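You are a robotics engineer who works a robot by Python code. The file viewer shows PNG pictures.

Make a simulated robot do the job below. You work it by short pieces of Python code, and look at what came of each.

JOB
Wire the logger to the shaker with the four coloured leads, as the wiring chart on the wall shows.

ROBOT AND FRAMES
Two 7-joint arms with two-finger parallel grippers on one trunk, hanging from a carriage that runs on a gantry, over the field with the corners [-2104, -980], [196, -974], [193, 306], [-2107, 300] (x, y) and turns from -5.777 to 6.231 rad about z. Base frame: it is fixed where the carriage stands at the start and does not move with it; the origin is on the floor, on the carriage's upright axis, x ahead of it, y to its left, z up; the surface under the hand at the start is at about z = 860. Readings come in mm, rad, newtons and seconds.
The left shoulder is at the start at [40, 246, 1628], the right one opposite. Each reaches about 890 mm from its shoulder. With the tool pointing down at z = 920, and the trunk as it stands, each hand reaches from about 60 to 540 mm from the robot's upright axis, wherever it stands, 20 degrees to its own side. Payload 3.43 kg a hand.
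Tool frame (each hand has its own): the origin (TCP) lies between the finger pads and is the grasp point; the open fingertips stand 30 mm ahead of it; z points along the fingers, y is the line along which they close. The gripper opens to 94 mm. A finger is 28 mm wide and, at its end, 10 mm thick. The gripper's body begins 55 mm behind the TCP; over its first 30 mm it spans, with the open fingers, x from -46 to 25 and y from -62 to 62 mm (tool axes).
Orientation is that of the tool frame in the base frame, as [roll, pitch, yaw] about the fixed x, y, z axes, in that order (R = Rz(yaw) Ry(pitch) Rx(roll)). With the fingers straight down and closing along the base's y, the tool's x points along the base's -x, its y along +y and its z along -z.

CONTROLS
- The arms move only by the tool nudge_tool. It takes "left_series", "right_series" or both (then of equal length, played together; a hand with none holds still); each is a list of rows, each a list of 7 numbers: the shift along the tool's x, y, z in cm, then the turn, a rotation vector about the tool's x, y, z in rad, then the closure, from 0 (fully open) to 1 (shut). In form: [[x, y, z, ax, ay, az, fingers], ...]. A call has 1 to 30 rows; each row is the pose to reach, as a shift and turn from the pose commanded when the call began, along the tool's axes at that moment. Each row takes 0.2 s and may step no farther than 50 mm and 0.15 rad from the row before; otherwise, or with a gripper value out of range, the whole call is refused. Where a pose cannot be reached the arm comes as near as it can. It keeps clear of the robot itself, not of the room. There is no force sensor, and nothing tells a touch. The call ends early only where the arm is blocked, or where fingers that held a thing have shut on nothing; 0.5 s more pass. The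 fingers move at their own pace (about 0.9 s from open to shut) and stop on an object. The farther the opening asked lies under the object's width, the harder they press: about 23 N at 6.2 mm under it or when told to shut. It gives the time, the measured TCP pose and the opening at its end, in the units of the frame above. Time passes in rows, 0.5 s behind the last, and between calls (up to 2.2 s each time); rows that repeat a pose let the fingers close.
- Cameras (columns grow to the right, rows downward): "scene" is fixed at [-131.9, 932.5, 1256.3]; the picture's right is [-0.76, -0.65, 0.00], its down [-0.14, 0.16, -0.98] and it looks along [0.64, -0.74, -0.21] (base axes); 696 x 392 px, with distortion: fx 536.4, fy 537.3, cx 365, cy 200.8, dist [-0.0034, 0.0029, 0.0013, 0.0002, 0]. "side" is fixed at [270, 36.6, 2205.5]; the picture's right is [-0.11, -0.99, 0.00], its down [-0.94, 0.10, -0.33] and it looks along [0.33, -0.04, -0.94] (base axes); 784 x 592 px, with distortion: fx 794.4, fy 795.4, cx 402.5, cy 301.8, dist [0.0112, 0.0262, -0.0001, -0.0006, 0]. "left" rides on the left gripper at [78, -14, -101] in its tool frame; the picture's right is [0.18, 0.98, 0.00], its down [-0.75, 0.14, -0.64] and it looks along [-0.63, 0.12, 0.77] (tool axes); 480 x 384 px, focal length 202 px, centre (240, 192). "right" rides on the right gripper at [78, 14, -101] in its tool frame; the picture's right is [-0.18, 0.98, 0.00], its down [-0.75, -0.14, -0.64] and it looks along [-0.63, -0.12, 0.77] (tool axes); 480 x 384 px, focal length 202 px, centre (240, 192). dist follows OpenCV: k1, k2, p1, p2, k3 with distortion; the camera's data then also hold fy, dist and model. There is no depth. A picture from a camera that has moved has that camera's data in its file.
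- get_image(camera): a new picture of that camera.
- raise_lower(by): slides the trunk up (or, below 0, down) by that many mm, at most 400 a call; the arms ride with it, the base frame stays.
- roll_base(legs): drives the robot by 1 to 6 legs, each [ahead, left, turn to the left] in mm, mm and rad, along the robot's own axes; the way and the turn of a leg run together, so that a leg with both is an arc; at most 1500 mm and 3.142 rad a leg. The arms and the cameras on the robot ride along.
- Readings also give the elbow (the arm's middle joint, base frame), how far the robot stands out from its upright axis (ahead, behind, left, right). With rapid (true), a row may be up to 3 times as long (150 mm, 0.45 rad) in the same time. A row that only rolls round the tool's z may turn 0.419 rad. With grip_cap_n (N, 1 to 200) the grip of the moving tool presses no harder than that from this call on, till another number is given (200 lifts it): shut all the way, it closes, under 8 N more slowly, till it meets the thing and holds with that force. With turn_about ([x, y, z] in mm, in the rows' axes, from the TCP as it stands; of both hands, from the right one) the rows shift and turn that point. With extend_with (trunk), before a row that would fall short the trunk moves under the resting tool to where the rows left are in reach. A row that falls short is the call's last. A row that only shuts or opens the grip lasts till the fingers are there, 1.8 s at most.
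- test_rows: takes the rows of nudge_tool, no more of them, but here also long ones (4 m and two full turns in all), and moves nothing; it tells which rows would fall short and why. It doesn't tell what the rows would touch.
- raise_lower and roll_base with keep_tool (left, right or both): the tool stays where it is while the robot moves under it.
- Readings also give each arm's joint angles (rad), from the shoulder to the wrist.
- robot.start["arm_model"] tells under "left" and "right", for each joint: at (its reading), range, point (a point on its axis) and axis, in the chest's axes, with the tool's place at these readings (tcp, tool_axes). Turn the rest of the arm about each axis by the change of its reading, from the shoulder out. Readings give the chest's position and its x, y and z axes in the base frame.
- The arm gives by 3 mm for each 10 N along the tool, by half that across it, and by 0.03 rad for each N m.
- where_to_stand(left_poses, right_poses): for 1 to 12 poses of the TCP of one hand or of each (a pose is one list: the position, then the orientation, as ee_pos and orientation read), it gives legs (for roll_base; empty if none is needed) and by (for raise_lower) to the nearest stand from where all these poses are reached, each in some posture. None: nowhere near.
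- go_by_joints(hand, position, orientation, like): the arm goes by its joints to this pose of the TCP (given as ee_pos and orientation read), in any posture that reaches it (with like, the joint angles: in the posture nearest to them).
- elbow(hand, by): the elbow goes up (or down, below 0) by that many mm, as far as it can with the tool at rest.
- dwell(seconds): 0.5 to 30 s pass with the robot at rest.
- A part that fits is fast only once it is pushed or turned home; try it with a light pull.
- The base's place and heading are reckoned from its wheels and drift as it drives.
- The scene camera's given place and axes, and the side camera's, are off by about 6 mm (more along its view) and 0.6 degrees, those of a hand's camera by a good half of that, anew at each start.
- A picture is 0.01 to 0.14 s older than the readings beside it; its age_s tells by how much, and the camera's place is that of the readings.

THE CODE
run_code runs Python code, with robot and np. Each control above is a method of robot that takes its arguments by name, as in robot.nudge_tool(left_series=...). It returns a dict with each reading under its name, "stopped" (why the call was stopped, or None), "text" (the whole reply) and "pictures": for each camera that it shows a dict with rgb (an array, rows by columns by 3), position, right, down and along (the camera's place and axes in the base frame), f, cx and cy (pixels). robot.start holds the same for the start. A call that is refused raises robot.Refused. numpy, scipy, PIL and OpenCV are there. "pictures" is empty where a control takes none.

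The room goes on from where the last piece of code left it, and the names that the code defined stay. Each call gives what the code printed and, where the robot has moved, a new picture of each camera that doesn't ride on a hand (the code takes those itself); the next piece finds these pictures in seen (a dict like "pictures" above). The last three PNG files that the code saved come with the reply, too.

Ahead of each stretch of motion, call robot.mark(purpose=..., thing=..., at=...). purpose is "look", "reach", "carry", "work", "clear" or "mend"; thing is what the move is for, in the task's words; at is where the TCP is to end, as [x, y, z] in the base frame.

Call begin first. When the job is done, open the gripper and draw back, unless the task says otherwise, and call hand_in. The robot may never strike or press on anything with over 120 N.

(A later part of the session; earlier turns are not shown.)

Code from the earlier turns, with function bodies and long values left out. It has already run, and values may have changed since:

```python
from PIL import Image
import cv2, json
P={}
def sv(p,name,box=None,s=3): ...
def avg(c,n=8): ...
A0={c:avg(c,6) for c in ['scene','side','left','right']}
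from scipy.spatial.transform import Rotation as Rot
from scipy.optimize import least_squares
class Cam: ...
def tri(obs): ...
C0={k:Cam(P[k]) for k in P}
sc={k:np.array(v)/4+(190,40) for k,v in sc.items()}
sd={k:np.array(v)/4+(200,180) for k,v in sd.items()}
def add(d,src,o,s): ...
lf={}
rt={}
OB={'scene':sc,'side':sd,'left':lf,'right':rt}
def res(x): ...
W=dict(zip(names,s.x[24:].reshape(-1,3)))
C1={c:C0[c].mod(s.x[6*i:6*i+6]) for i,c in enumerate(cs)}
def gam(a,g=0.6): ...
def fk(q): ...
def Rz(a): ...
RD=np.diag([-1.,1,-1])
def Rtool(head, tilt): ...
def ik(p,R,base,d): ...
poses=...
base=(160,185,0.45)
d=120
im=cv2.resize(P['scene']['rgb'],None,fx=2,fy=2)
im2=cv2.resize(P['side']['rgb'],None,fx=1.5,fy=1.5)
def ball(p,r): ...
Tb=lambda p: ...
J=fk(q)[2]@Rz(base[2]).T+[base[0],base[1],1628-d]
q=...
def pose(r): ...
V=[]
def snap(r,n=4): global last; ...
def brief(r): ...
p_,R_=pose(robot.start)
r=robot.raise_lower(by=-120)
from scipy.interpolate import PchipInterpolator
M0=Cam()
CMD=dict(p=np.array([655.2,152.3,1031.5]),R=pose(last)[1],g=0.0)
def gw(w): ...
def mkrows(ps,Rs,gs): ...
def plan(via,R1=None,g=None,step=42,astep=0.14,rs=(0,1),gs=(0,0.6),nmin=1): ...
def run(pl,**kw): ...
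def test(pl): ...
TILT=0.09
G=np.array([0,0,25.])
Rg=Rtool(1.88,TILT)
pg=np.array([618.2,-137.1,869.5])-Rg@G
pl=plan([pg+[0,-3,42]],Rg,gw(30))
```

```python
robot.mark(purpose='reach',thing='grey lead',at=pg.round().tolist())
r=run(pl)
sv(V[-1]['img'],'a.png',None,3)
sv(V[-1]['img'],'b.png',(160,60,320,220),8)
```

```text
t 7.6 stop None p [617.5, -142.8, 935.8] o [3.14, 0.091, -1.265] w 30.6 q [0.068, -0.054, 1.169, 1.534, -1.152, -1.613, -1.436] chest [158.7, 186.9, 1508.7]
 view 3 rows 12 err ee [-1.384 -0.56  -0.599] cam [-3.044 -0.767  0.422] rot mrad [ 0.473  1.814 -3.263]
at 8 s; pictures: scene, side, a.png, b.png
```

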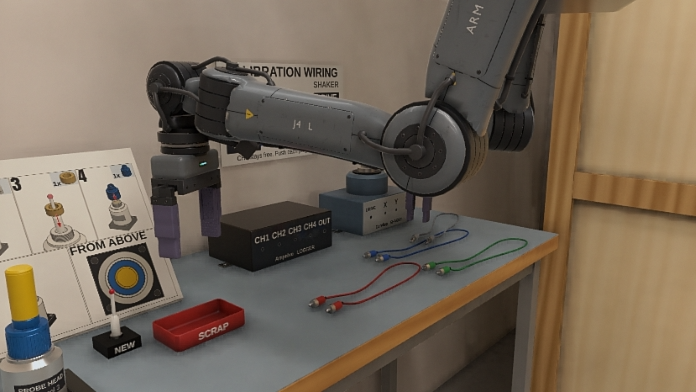

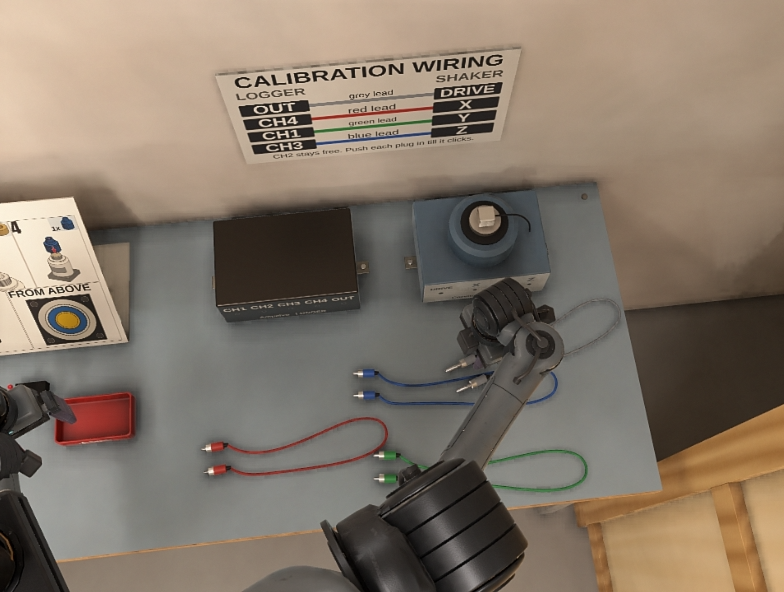

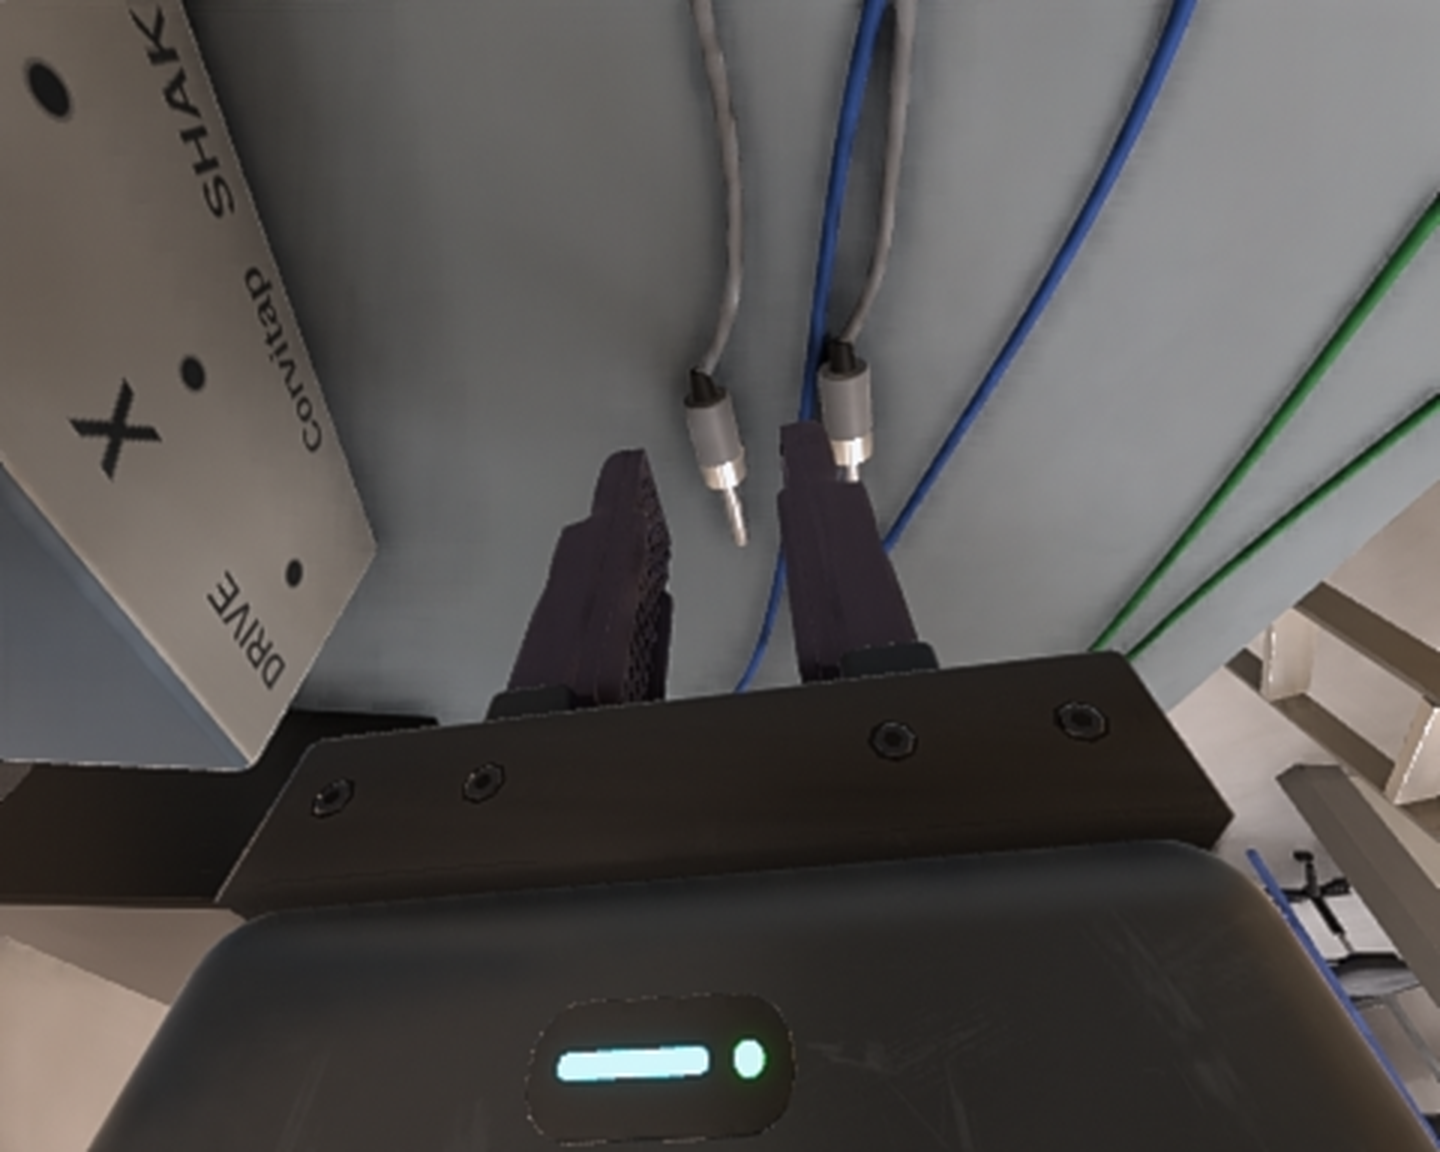

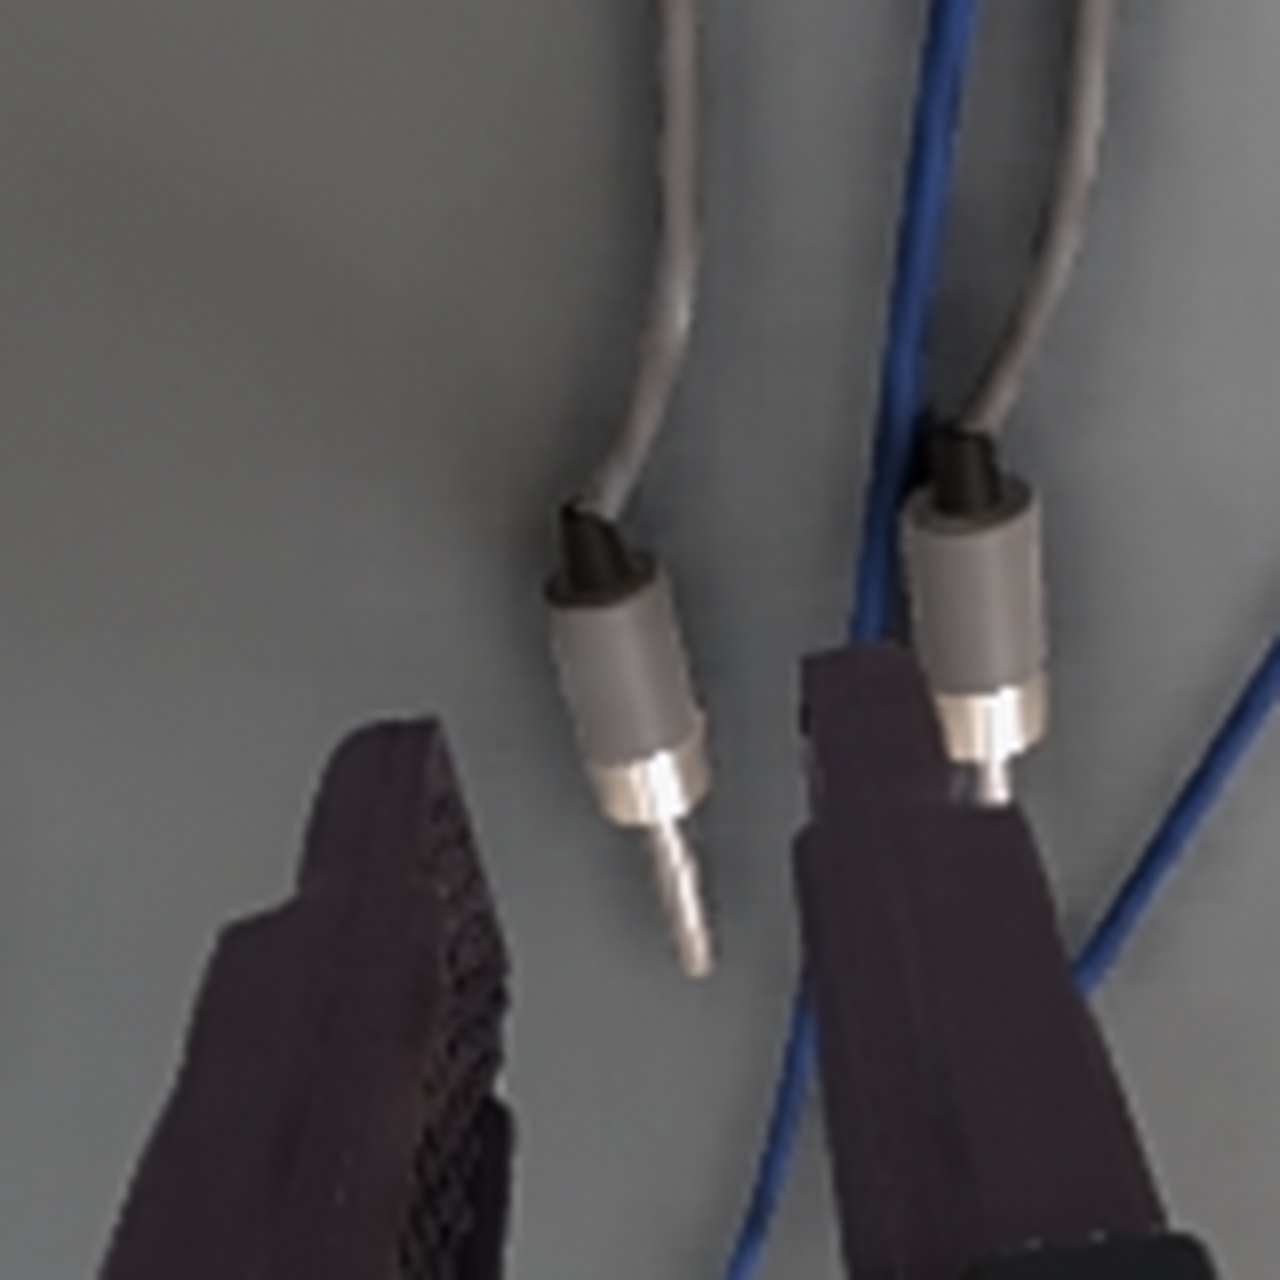

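```python
from scipy import ndimage as ndi
from scipy.special import erf
def gray(v): 
    a=v['img'] if 'img' in v else v
    return a.get('f32',a['rgb']).astype(float).mean(2)
def fit_socket(g,cam,X,ring,uv0=None,mask=None,Rwin=7.5):
    # model: disc (or ring) on the plane x=X[0]; fits image shift
    X=np.array(X,float);c0=cam.proj(X)
    J=np.c_[cam.proj(X+[0,.5,0])-cam.proj(X-[0,.5,0]),cam.proj(X+[0,0,.5])-cam.proj(X-[0,0,.5])];Ji=np.linalg.inv(J)
    c=c0 if uv0 is None else np.array(uv0,float)
    h=int(np.abs(J).sum(1).max()*Rwin)+4
    x0,y0=int(c[0])-h,int(c[1])-h;n=2*h+1;S=5
    yy,xx=np.mgrid[0:n*S,0:n*S];U=np.stack([x0+(xx+.5)/S,y0+(yy+.5)/S],-1)
    yy,xx=np.mgrid[0:n,0:n];Uc=np.stack([x0+xx+.5,y0+yy+.5],-1)
    I=ndi.map_coordinates(g,[y0+yy,x0+xx],order=0,mode='nearest')
    m=(np.linalg.norm((Uc-c)@Ji.T,axis=-1)<Rwin)|(np.linalg.norm(Uc-c,axis=-1)<2.2)
    if mask is not None: m&=ndi.map_coordinates(mask.astype(float),[y0+yy,x0+xx],order=0,mode='nearest')>0.5
    def f(p):
        rr=np.linalg.norm((U-p[:2])@Ji.T,axis=-1)
        L=[0.5*(1-erf((rr-p[2])/0.2))]
        if ring: L.append(np.exp(-((rr-p[2])/0.4)**2))
        L=[ndi.gaussian_filter(l,S*0.5)[S//2::S,S//2::S][m] for l in L]
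        A=np.c_[np.ones(m.sum()),np.array(L).T];k=np.linalg.lstsq(A,I[m],rcond=None)[0]
        return np.r_[A@k-I[m],(p[2]-3.6)*3]
    s=least_squares(f,[*c,3.6],diff_step=None,x_scale=[1,1,1]);return s.x,np.sqrt(np.mean(s.fun**2))
add(V[1]['obs'],dict(OUT=(504,416),CH4=(608,444),CH3=(708,470),CH2=(804,496),CH1=(896,520),DRIVE=(75,303),SBL=(210,301),STL=(92,363),LBR=(468,371),LBL=(925,494),LTR=(413,446),LTL=(963,587),LbL=(838,814),b1t=(549,86),b1e=(427,36),SbL=(160,683),bolt=(257,470)),(60,20),4)
add(V[2]['obs'],dict(CH4=(567,588),CH3=(702,619),CH2=(829,648),CH1=(950,676),SBL=(32,396),LBR=(384,481),LTR=(282,622),LTL=(1049,781),b1t=(476,112),b1e=(295,40),bolt=(119,596)),(60,20),4)
add(V[3]['obs'],dict(Y=(48,90),X=(193,373),DRIVE=(294,573),SBL=(377,545),STL=(253,768)),(0,0),3)
add(V[3]['obs'],dict(y1t=(699,972),y1e=(585,512),y2e=(958,430)),(160,60),8)
SH=['DRIVE','X','Y','Z'];LG=['CH1','CH2','CH3','CH4','OUT']
for nm,g,cam,o in [(i,gray(V[i]),V[i]['cam'],V[i]['obs']) for i in range(4)]+[(c,gray(A0[c]),C1[c],OB[c]) for c in ('scene','side','left')]:
    for k in SH+LG:
        if k in o:
            x,e=fit_socket(g,cam,W[k],k in LG,o[k]);print(nm,k,x[:2]-o[k],round(x[2],2),round(e,1))
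            if np.linalg.norm(x[:2]-o[k])<0.7: o[k]=x[:2]
```

```text
0 X [0.049 0.139] 3.29 3.8
0 Y [0.002 0.229] 3.29 3.0
0 Z [0.1   0.148] 3.32 3.5
0 CH2 [ 0.179 -0.021] 3.61 2.1
0 CH3 [-0.069  0.1  ] 3.68 1.8
0 CH4 [0.131 0.48 ] 3.51 1.6
0 OUT [0.123 0.264] 3.7 1.6
1 DRIVE [0.107 0.329] 3.99 6.1
1 CH1 [-0.12  0.14] 3.09 2.1
1 CH2 [0.086 0.041] 2.79 2.7
1 CH3 [-0.156  0.162] 2.69 1.6
1 CH4 [0.116 0.204] 3.69 2.4
1 OUT [0.088 0.291] 4.06 3.8
2 CH1 [-0.197  0.142] 3.19 3.6
2 CH2 [0.042 0.071] 3.4 2.3
2 CH3 [0.282 0.236] 3.48 1.7
2 CH4 [0.295 0.113] 3.53 2.7
3 DRIVE [0.064 0.133] 3.87 3.1
3 X [-0.029  0.235] 3.45 3.4
3 Y [ 0.225 -0.006] 3.47 4.0
scene DRIVE [0.196 0.008] 3.93 4.3
scene X [0.033 0.029] 3.25 3.8
scene Y [ 0.231 -0.021] 3.52 3.4
scene Z [0.089 0.275] 3.25 3.0
scene CH1 [0.139 0.198] 3.56 3.5
scene CH2 [0.072 0.357] 3.4 2.2
scene CH3 [0.095 0.131] 2.92 2.1
scene CH4 [0.169 0.335] 3.19 2.4
scene OUT [0.153 0.105] 4.55 4.7
side DRIVE [-0.016  0.104] 4.25 2.8
side X [-0.098  0.029] 3.59 1.9
side Y [ 0.053 -0.033] 3.84 5.2
side Z [0.207 0.105] 3.57 3.1
side CH1 [-0.093  0.306] 3.57 1.5
side CH2 [0.145 0.337] 3.05 2.3
side CH3 [0.144 0.226] 3.76 1.8
side CH4 [0.107 0.325] 4.12 2.0
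side OUT [0.12  0.444] 3.74 1.7
left X [0.065 0.264] 3.9 2.3
left Y [0.192 0.093] 3.83 2.4
left Z [ 0.267 -0.077] 3.77 2.2
left CH1 [0.216 0.174] 3.72 0.7
left CH2 [-0.405  0.396] 4.2 1.0
left CH3 [0.17  0.522] 4.07 1.1
left CH4 [0.344 0.073] 3.99 1.2
left OUT [0.094 0.334] 4.15 1.5
at 8 s; pictures: none, as the robot has not moved
```

```python
sd['bolt']=np.array((841,328))/4+(200,180)
FO=dict(pn=(988,58),pf=(985,195),mn=(449,146),mf=(502,262),s1=(203,584),s2=(404,563),s3=(951,506),s4=(1202,481))
FO={k:np.array(v)/4+(60,120) for k,v in FO.items()}
FO['pn2']=np.array((801,660))/8+(160,60);FO['mn2']=np.array((439,717))/8+(160,60)
def vprior(v):
    Rc=v['cam'].R@M0.R.T
    R=Rot.from_matrix([Rc,v['R']]).mean().as_matrix()
    return (v['p']+v['cam'].t-R@M0.t)/2,R
def vcam(p,R,M):
    c=Cam();c.K=M.K;c.d=M.d;c.t=p+R@M.t;c.R=R@M.R;return c
EXTRA=[]
def BA(verbose=True):
    global W,C1,M,BAs
    vs=[v for v in V if len(v['obs'])>=2]
    allo=[sc,sd,lf]+[v['obs'] for v in vs]
    names=sorted(k for k in set().union(*allo) if sum(k in o for o in allo)>1)
    for k in names:
        if k not in W: W[k]=tri([(c,o[k]) for c,o in zip([C1['scene'],C1['side'],C1['left']]+[v['cam'] for v in vs],allo) if k in o])[0]
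    pri=[vprior(v) for v in vs];nv=len(vs);o0=18+6+3+6;o1=o0+6*nv
    idx={k:i for i,k in enumerate(names)}
    pre=[]
    for j,o in enumerate(allo):
        ks=[k for k in o if k in idx]
        pre.append((ks,[idx[k] for k in ks],np.array([o[k] for k in ks]),np.array([0.15 if k in SH else 0.22 if k in LG else 0.4 if k[0] in 'LS' else 0.7 for k in ks])[:,None]*(1.3 if j==2 else 1)))
    def un(x):
        M=M0.mod(x[18:24]);dr=x[24:27];Rd=Rz(dr[2]);td=np.r_[dr[:2],0]+[158,187,0]-Rd@[158,187,0]
        cams=[];tp=[]
        for i,c in enumerate(('scene','side','left')):
            k=C0[c].mod(x[6*i:6*i+6]);k.t=Rd@k.t+td;k.R=Rd@k.R;cams.append(k)
        for i,v in enumerate(vs):
            e=x[o0+6*i:o0+6*i+6];p=pri[i][0]+e[:3];R=Rot.from_rotvec(e[3:]).as_matrix()@pri[i][1]
            if v is V[0]: p=Rd@p+td;R=Rd@R
            tp.append((p,R));cams.append(vcam(p,R,M))
        return M,cams,tp,x[o1:].reshape(-1,3)
    def res(x):
        M,cams,tp,XX=un(x);X=dict(zip(names,XX));r=[]
        for c,(ks,ii,uv,w) in zip(cams,pre): r.append(((c.proj(XX[ii])-uv)/w).ravel())
        r.append(x[:27]/([4,4,8,.007,.007,.007]*2+[2,2,3,.004,.004,.004]*2+[4,4,.008]))
        r.append(x[o0:o1]/([.55,.55,.55,.0008,.0008,.0008]*nv))
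        a,zc,sx,sz,y1,y2=x[27:33]
        F=dict(pn=(a,47,zc),pf=(-a,47,zc),mn=(a,-47,zc),mf=(-a,-47,zc),pn2=(a,15.2,zc),mn2=(a,-15.2,zc),s1=(sx,-y1,sz),s2=(sx,-y2,sz),s3=(sx,y2,sz),s4=(sx,y1,sz))
        for k in F: r.append((M.proj(F[k])-FO[k])/(0.25 if k[0]=='s' else 0.5))
        r.append([(sx-22)/3])
        for grp,ax,sg in ((LG,2,.08),(SH,2,.08),(LG+SH,2,.5),(['LBL','LBR','SBL','SBR'],2,.3),(['LTL','LTR','LbL','LbR'],2,.3),(['STL','STR','SbL'],2,.3),(['b1t','b2t','g1t','g2t','r1t','r2t'],2,.3),(LG,0,.3),(SH,0,.3),(['LTL','LBL'],0,.3),(['LTL','LBL'],1,.3),(['LTR','LBR'],0,.3),(['LTR','LBR'],1,.3),(['STL','SBL'],0,.3),(['STL','SBL'],1,.3),(['STR','SBR'],0,.3),(['STR','SBR'],1,.3)):
            z=np.array([X[k][ax] for k in grp]);r.append((z-z.mean())/sg)
        r.append((np.diff([X[k] for k in LG],2,axis=0)/0.1).ravel());r.append((np.diff([X[k] for k in SH[1:]],2,axis=0)/0.1).ravel())
        for f in EXTRA: r.append(f(M,cams,{id(v):t for v,t in zip(vs,tp)},X))
        return np.concatenate(r)
    x0=np.r_[np.zeros(27),[13.5,28,22,-65,38,25],np.zeros(6*nv),np.array([W[k] for k in names]).ravel()]
    s=least_squares(res,x0,x_scale='jac',loss='soft_l1',f_scale=2);BAs=s
    M,cams,tp,XX=un(s.x);W.update(zip(names,XX));C1.update(scene=cams[0],side=cams[1],left=cams[2])
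    sg=np.sqrt(np.diag(np.linalg.inv(s.jac.T@s.jac)))
    for v,t,c in zip(vs,tp,cams[3:]): v['pe'],v['Re']=t;v['ce']=c
    print('cost',s.cost,len(s.fun)-len(s.x),'M',M.t,s.x[18:21],1000*s.x[21:24],'+-',sg[18:21],1000*sg[21:24],'drift',s.x[24:27],'fing',s.x[27:33])
    if verbose:
        for i,v in enumerate(vs): print(' v',[j for j,u in enumerate(V) if u is v],v['pe'],s.x[o0+6*i:o0+6*i+3])
        for k in names: print(k,W[k],sg[o1+3*idx[k]:o1+3*idx[k]+3].round(1))
        for j,(c,(ks,ii,uv,w)) in enumerate(zip(cams,pre)):
            e=c.proj(XX[ii])-uv
            for k,a,b in zip(ks,e,w):
                if np.abs(a).max()>2.5*b: print('outl',j-3,k,a)
BA()
S3=avg('scene',4)
def ov(img,cam,box,s,lines=(),pts=(),name='a.png',g=0.7):
    a=gam(img.get('f32',img['rgb']),g)
    im=np.array(Image.fromarray(a).crop(box).resize((int((box[2]-box[0])*s),int((box[3]-box[1])*s)),Image.BICUBIC))
    f=lambda X:((cam.proj(X)-box[:2])*s-0.5)
    for L in lines: cv2.polylines(im,[np.round(f(np.array(L))*16).astype(np.int32)],False,(255,255,0),1,cv2.LINE_AA,4)
    for X in pts: cv2.drawMarker(im,tuple(int(round(v)) for v in f(X)),(0,255,255),cv2.MARKER_CROSS,9,1)
    if name: Image.fromarray(im).save(name)
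    return im
def fing(p,R,w):
    L=[]
    for s in (1,-1):
        L.append([p+R@np.array(q) for q in [(14,s*w/2,30),(-14,s*w/2,30),(-14,s*(w/2+10),30),(14,s*(w/2+10),30),(14,s*w/2,30)]])
    return L
v=V[3]
ov(S3,C1['scene'],(390,185,460,250),16,fing(v['pe'],v['Re'],30.4),name='a.png')
ov(v['img'],v['ce'],(160,60,320,220),8,fing(v['pe'],v['Re'],30.4),[W['y1t'],W['y1e'],W['y2e']],name='b.png');
```

```text
cost 69.0328573787867 270 M [  76.456   13.688 -100.449] [0.348 1.048 1.727] [ 6.085  1.854 -6.104] +- [0.261 1.185 1.374] [1.759 1.335 0.959] drift [-0.823  2.794 -0.001] fing [ 13.574  26.956  24.464 -65.144  38.617  21.229]
 v [0] [ 429.099 -246.917 1151.357] [-0.171  0.123 -0.05 ]
 v [1] [ 654.009  152.113 1151.269] [-0.401 -0.084 -0.243]
 v [2] [ 654.79   152.605 1031.812] [-0.55   0.12  -0.082]
 v [3] [ 618.143 -143.016  936.65 ] [ 1.486 -0.086  0.362]
CH1 [733.399 259.659 905.145] [0.7 0.7 1.8]
CH2 [733.415 213.688 905.14 ] [0.7 0.6 1.8]
CH3 [733.436 167.714 905.144] [0.7 0.5 1.8]
CH4 [733.442 121.735 905.15 ] [0.6 0.5 1.8]
DRIVE [733.354 -94.187 905.221] [0.7 0.5 1.8]
LBL [735.22  285.371 862.203] [0.8 0.8 1.9]
LBR [735.595  49.658 862.259] [0.7 0.6 1.9]
LTL [735.198 285.102 948.914] [0.8 0.8 1.9]
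LTR [735.634  49.598 948.939] [0.7 0.5 1.9]
LbL [890.908 285.936 948.888] [1.1 0.9 1.9]
LbR [891.57   48.188 948.934] [1.1 0.9 1.9]
OUT [733.443  75.744 905.155] [0.6 0.5 1.8]
SBL [734.703 -64.443 862.05 ] [0.7 0.6 1.9]
SBR [ 735.041 -280.405  862.356] [0.9 0.9 1.9]
STL [734.331 -64.147 948.976] [0.7 0.6 1.8]
STR [ 735.083 -279.985  949.065] [0.9 0.9 1.9]
SbL [890.81  -63.542 949.154] [1.  0.8 1.9]
X [ 733.342 -154.286  905.187] [0.7 0.5 1.8]
Y [ 733.326 -202.326  905.182] [0.7 0.6 1.8]
Z [ 733.305 -250.359  905.176] [0.7 0.6 1.8]
b1e [612.987  27.385 867.061] [0.7 0.7 2.1]
b1t [615.992  72.945 868.799] [0.7 0.7 1.8]
b2e [574.177  30.541 866.889] [1.  0.9 2.2]
b2t [577.522  74.978 868.838] [1.  0.9 1.8]
bolt [814.367 -50.656 862.423] [1.9 1.4 3.2]
g1e [468.147   5.907 867.284] [0.9 0.9 2.1]
g1t [472.147  50.845 868.852] [1.  1.  1.9]
g2e [430.35    9.107 867.106] [0.9 0.9 2.1]
g2t [434.1    54.128 868.874] [0.9 0.9 1.8]
r1e [517.327 291.053 867.101] [1.6 1.6 2.3]
r1t [513.902 335.364 868.812] [1.5 1.5 1.8]
r2e [478.857 288.086 867.208] [1.5 1.5 2.2]
r2t [475.648 332.961 868.832] [1.4 1.5 1.8]
y1e [ 623.962 -149.481  868.074] [0.8 0.8 2.2]
y1t [602.562 -87.213 868.678] [0.9 1.  2.1]
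y2e [ 586.976 -162.707  867.808] [0.8 0.7 2.2]
y2t [ 565.651 -101.519  866.015] [1.5 1.6 4.6]
outl 3 SBL [-0.177  1.029]
at 8 s; pictures: a.png, b.png
```

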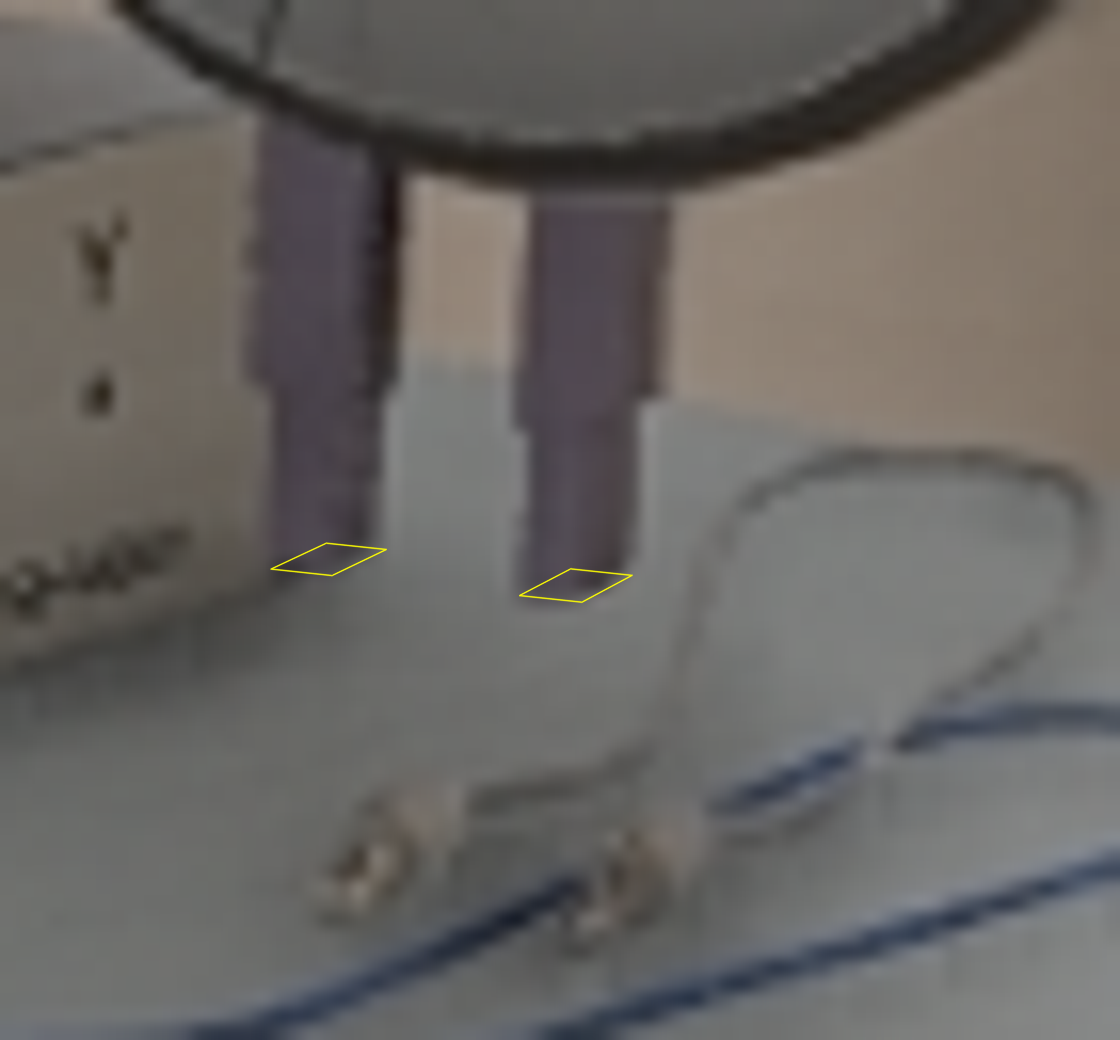

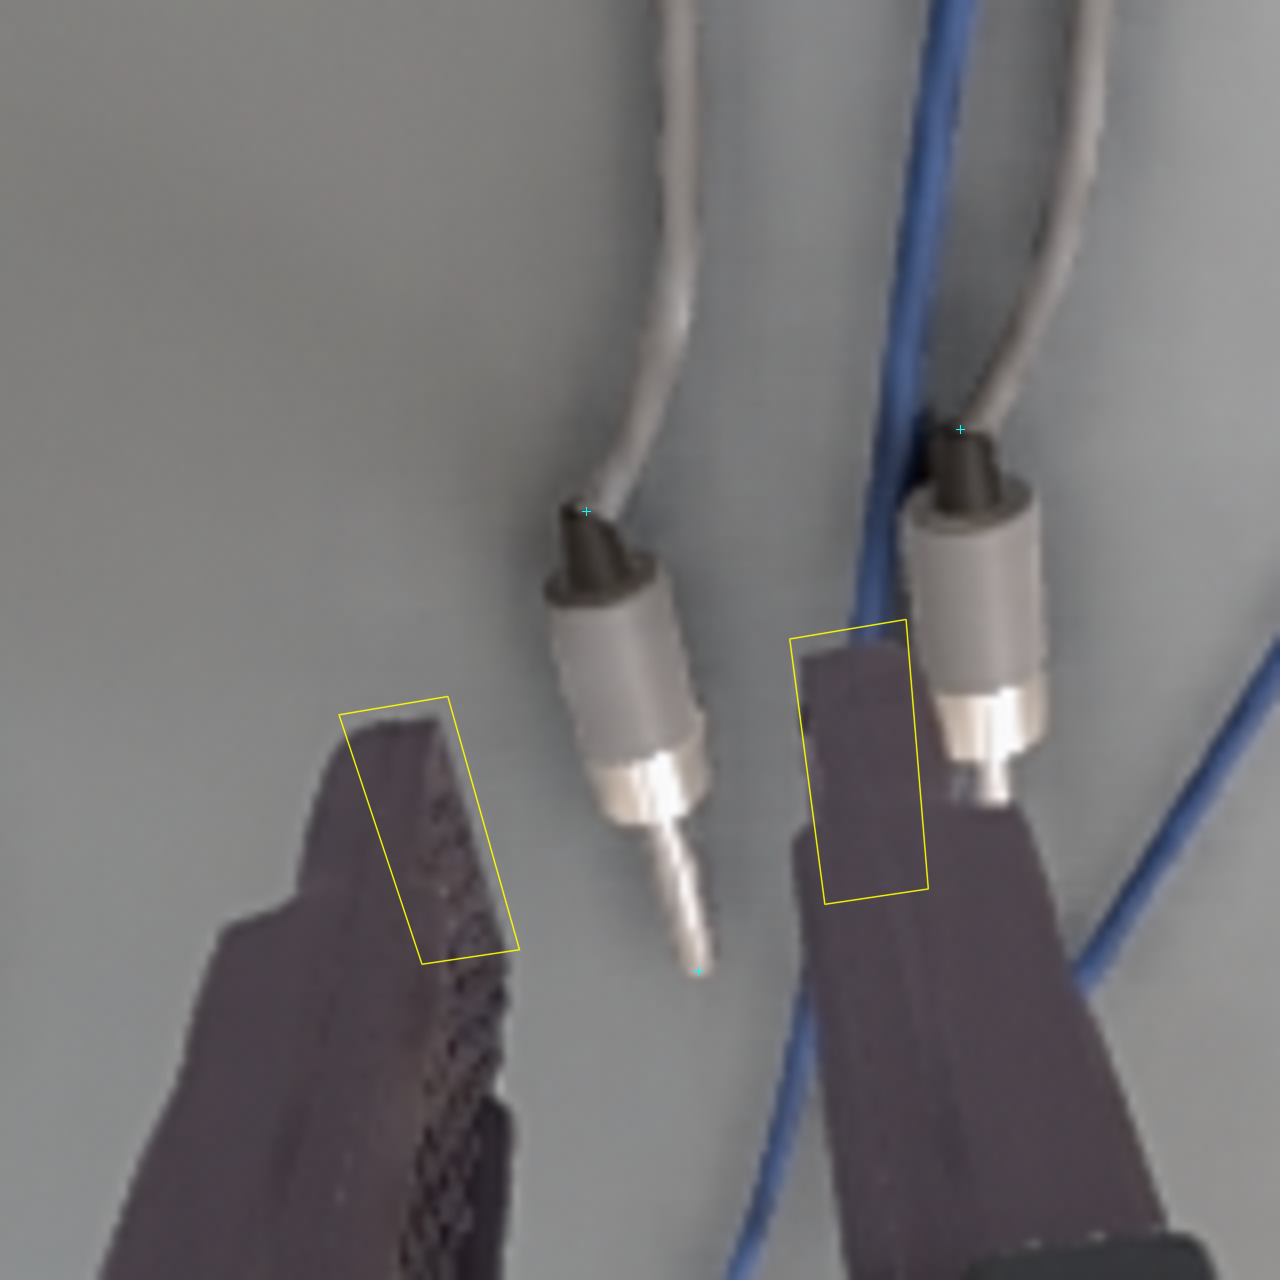

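```python
import inspect
def ex_f(M,cams,tp,X):
    p,R=tp[id(V[3])];r=[]
    for s,uv in ((1,(552,607)),(-1,(301,579))):
        r+=list((cams[0].proj(p+R@np.array([-14,s*20.2,30]))-(np.array(uv)/16+(390,185)))/0.3)
    return np.array(r)
EXTRA[:]=[ex_f]
def BA(verbose=True,skip=()):
    global W,C1,M,BAs
    vs=[v for v in V if len(v['obs'])>=2 and not v.get('noba')]
    allo=[sc,sd,lf]+[v['obs'] for v in vs]
    names=sorted(k for k in set().union(*allo) if sum(k in o for o in allo)>1)
    for k in names:
        if k not in W: W[k]=tri([(c,o[k]) for c,o in zip([C1['scene'],C1['side'],C1['left']]+[v['cam'] for v in vs],allo) if k in o])[0]
    pri=[vprior(v) for v in vs];nv=len(vs);o0=18+6+3+7;o1=o0+6*nv
    idx={k:i for i,k in enumerate(names)}
    pre=[]
    for j,o in enumerate(allo):
        ks=[k for k in o if k in idx]
        pre.append((ks,[idx[k] for k in ks],np.array([o[k] for k in ks]),np.array([0.15 if k in SH else 0.22 if k in LG else 0.5 if k[0] in 'LS' else 0.7 for k in ks])[:,None]*(1.3 if j==2 else 1)))
    def un(x):
        M=M0.mod(x[18:24]);dr=x[24:27];Rd=Rz(dr[2]);td=np.r_[dr[:2],0]+[158,187,0]-Rd@[158,187,0]
        cams=[];tp=[]
        for i,c in enumerate(('scene','side','left')):
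            k=C0[c].mod(x[6*i:6*i+6]);k.t=Rd@k.t+td;k.R=Rd@k.R;cams.append(k)
        for i,v in enumerate(vs):
            e=x[o0+6*i:o0+6*i+6];p=pri[i][0]+e[:3];R=cv2.Rodrigues(e[3:].copy())[0]@pri[i][1]
            if v is V[0]: p=Rd@p+td;R=Rd@R
            tp.append((p,R));cams.append(vcam(p,R,M))
        return M,cams,tp,x[o1:].reshape(-1,3)
    def res(x):
        M,cams,tp,XX=un(x);X=dict(zip(names,XX));r=[]
        for c,(ks,ii,uv,w) in zip(cams,pre): r.append(((c.proj(XX[ii])-uv)/w).ravel())
        r.append(x[:27]/([4,4,8,.007,.007,.007]*2+[2,2,3,.004,.004,.004]*2+[4,4,.008]))
        r.append(x[o0:o1]/([.55,.55,.55,.0008,.0008,.0008]*nv))
        a,zc,sx,sz,y1,y2,cc=x[27:34];h=46.95+cc;h2=15.2+cc
        F=dict(pn=(a,h,zc),pf=(-a,h,zc),mn=(a,-h,zc),mf=(-a,-h,zc),pn2=(a,h2,zc),mn2=(a,-h2,zc),s1=(sx,-y1,sz),s2=(sx,-y2,sz),s3=(sx,y2,sz),s4=(sx,y1,sz))
        r.append(((M.proj(np.array(list(F.values())))-[FO[k] for k in F])/np.array([0.25 if k[0]=='s' else 0.5 for k in F])[:,None]).ravel())
        r.append([(sx-22)/3,(zc-29.5)/0.7,(cc-0.5)/1])
        for grp,ax,sg in ((LG,2,.08),(SH,2,.08),(LG+SH,2,.5),(['LBL','LBR','SBL','SBR'],2,.3),(['LTL','LTR','LbL','LbR'],2,.3),(['STL','STR','SbL'],2,.3),(['b1t','b2t','g1t','g2t','r1t','r2t'],2,.3),(LG,0,.3),(SH,0,.3),(['LTL','LBL'],0,.3),(['LTL','LBL'],1,.3),(['LTR','LBR'],0,.3),(['LTR','LBR'],1,.3),(['STL','SBL'],0,.3),(['STL','SBL'],1,.3),(['STR','SBR'],0,.3),(['STR','SBR'],1,.3)):
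            z=np.array([X[k][ax] for k in grp]);r.append((z-z.mean())/sg)
        r.append((np.diff([X[k] for k in LG],2,axis=0)/0.1).ravel());r.append((np.diff([X[k] for k in SH[1:]],2,axis=0)/0.1).ravel())
        for f in EXTRA: r.append(f(M,cams,{id(v):t for v,t in zip(vs,tp)},X))
        return np.concatenate(r)
    x0=np.r_[np.zeros(27),[13.5,28,22,-65,38,25,0.5],np.zeros(6*nv),np.array([W[k] for k in names]).ravel()]
    s=least_squares(res,x0,x_scale='jac',loss='soft_l1',f_scale=2);BAs=s
    M,cams,tp,XX=un(s.x);W.update(zip(names,XX));C1.update(scene=cams[0],side=cams[1],left=cams[2])
    sg=np.sqrt(np.diag(np.linalg.inv(s.jac.T@s.jac)))
    for v,t,c in zip(vs,tp,cams[3:]): v['pe'],v['Re']=t;v['ce']=c
    print('cost',s.cost,len(s.fun)-len(s.x),'M',M.t,s.x[18:21],1000*s.x[21:24],'+-',sg[18:21],1000*sg[21:24],'drift',s.x[24:27],'fing',s.x[27:34])
    for i,v in enumerate(vs): print(' v',[j for j,u in enumerate(V) if u is v],v['pe'],s.x[o0+6*i:o0+6*i+3])
    for k in (names if verbose else LG+SH+['LBR','SBL']): print(k,W[k],sg[o1+3*idx[k]:o1+3*idx[k]+3].round(1))
    for j,(c,(ks,ii,uv,w)) in enumerate(zip(cams,pre)):
        e=c.proj(XX[ii])-uv
        for k,a,b in zip(ks,e,w):
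            if np.abs(a).max()>2.5*b: print('outl',j-3,k,a)
BA()
def topview(img,cam,c,head,z,half=(60,60),s=10,g=0.7):
    # picture: up = heading, right = to the right of it; centre c
    a=np.array([np.cos(head),np.sin(head),0]);b=np.array([np.sin(head),-np.cos(head),0])
    yy,xx=np.mgrid[0:int(2*half[1]*s),0:int(2*half[0]*s)]
    X=np.r_[c[:2],z]+((xx+.5)/s-half[0]).reshape(-1,1)*b+(half[1]-(yy+.5)/s).reshape(-1,1)*a
    uv=(cam.proj(X)-0.5).reshape(*xx.shape,2).astype(np.float32)
    return cv2.remap(gam(img.get('f32',img['rgb']),g),uv[...,0],uv[...,1],cv2.INTER_CUBIC)
v=V[3]
t1=topview(v['img'],v['ce'],np.array([619.3,-136.]),1.90,W['b1t'][2])
cv2.line(t1,(600,0),(600,1200),(255,255,0),1);cv2.line(t1,(0,600),(1200,600),(255,255,0),1)
for s in (1,-1): cv2.rectangle(t1,(600+s*110,460),(600+s*210,740),(0,255,255),1)
Image.fromarray(t1).save('a.png')
t2=topview(V[2]['img'],V[2]['ce'],(W['b1t']+W['b1e'])/2,1.505,W['b1t'][2],(20,30),20)
t3=topview(V[1]['img'],V[1]['ce'],(W['b1t']+W['b1e'])/2,1.505,W['b1t'][2],(20,30),20)
Image.fromarray(np.hstack([t2,t3])).save('b.png')
t4=topview(A0['side'],C1['side'],np.array([619.3,-136.]),1.90,W['b1t'][2])
cv2.line(t4,(600,0),(600,1200),(255,255,0),1);cv2.line(t4,(0,600),(1200,600),(255,255,0),1)
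Image.fromarray(t4).save('c.png')
```

```text
cost 53.19848305659151 275 M [  78.215   13.943 -101.227] [ 0.273  0.187 -0.009] [ 5.426  2.151 -6.634] +- [0.252 0.448 0.659] [1.77  1.318 0.923] drift [-0.724  1.508 -0.002] fing [ 13.791  29.154  25.121 -65.231  39.411  21.664   1.167]
 v [0] [ 429.035 -248.471 1151.434] [-0.105 -0.001  0.027]
 v [1] [ 654.301  151.989 1151.342] [-0.109 -0.208 -0.169]
 v [2] [ 655.113  152.462 1031.806] [-0.227 -0.023 -0.089]
 v [3] [ 617.019 -142.727  936.449] [0.362 0.202 0.161]
CH1 [732.543 259.366 905.423] [0.6 0.6 0.7]
CH2 [732.579 213.297 905.417] [0.6 0.6 0.7]
CH3 [732.618 167.226 905.421] [0.6 0.5 0.7]
CH4 [732.641 121.151 905.428] [0.5 0.5 0.7]
DRIVE [732.695 -95.238 905.455] [0.5 0.5 0.7]
LBL [734.319 285.069 862.432] [0.8 0.8 0.9]
LBR [734.857  48.892 862.465] [0.7 0.6 0.9]
LTL [734.295 284.886 949.278] [0.8 0.8 0.9]
LTR [734.884  48.844 949.294] [0.7 0.6 0.9]
LbL [890.296 285.701 949.262] [1.2 0.9 0.9]
LbR [891.122  47.485 949.288] [1.2 1.  0.9]
OUT [732.657  75.065 905.433] [0.5 0.5 0.7]
SBL [733.963 -65.412 862.321] [0.6 0.6 0.9]
SBR [ 734.465 -281.849  862.533] [0.8 1.  0.9]
STL [733.676 -65.169 949.307] [0.6 0.6 0.8]
STR [ 734.512 -281.552  949.369] [0.9 1.  0.9]
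SbL [890.498 -64.505 949.43 ] [1.  0.9 0.9]
X [ 732.707 -155.487  905.418] [0.5 0.6 0.7]
Y [ 732.705 -203.632  905.414] [0.5 0.6 0.7]
Z [ 732.699 -251.768  905.411] [0.6 0.7 0.7]
b1e [611.965  26.558 867.352] [0.7 0.7 1.3]
b1t [614.954  72.202 869.072] [0.6 0.7 0.9]
b2e [573.132  29.745 867.116] [1.  0.9 1.5]
b2t [576.466  74.268 869.108] [0.9 0.9 0.9]
bolt [813.776 -51.547 862.791] [1.8 1.4 2.7]
g1e [466.886   5.029 867.534] [0.9 0.9 1.4]
g1t [470.946  50.102 869.126] [1.  1.  0.9]
g2e [429.03    8.234 867.354] [0.8 0.9 1.3]
g2t [432.793  53.351 869.142] [0.8 0.9 0.9]
r1e [516.22  290.753 867.406] [1.5 1.5 1.6]
r1t [512.797 335.116 869.086] [1.5 1.5 0.9]
r2e [477.704 287.793 867.532] [1.4 1.5 1.6]
r2t [474.504 332.721 869.107] [1.4 1.5 0.9]
y1e [ 623.097 -150.707  868.153] [0.7 0.8 1.5]
y1t [601.608 -88.307 868.794] [0.8 1.  1.4]
y2e [ 586.029 -163.983  867.86 ] [0.7 0.8 1.4]
y2t [ 564.637 -102.647  866.145] [1.5 1.6 4.4]
at 8 s; pictures: a.png, b.png, c.png
```

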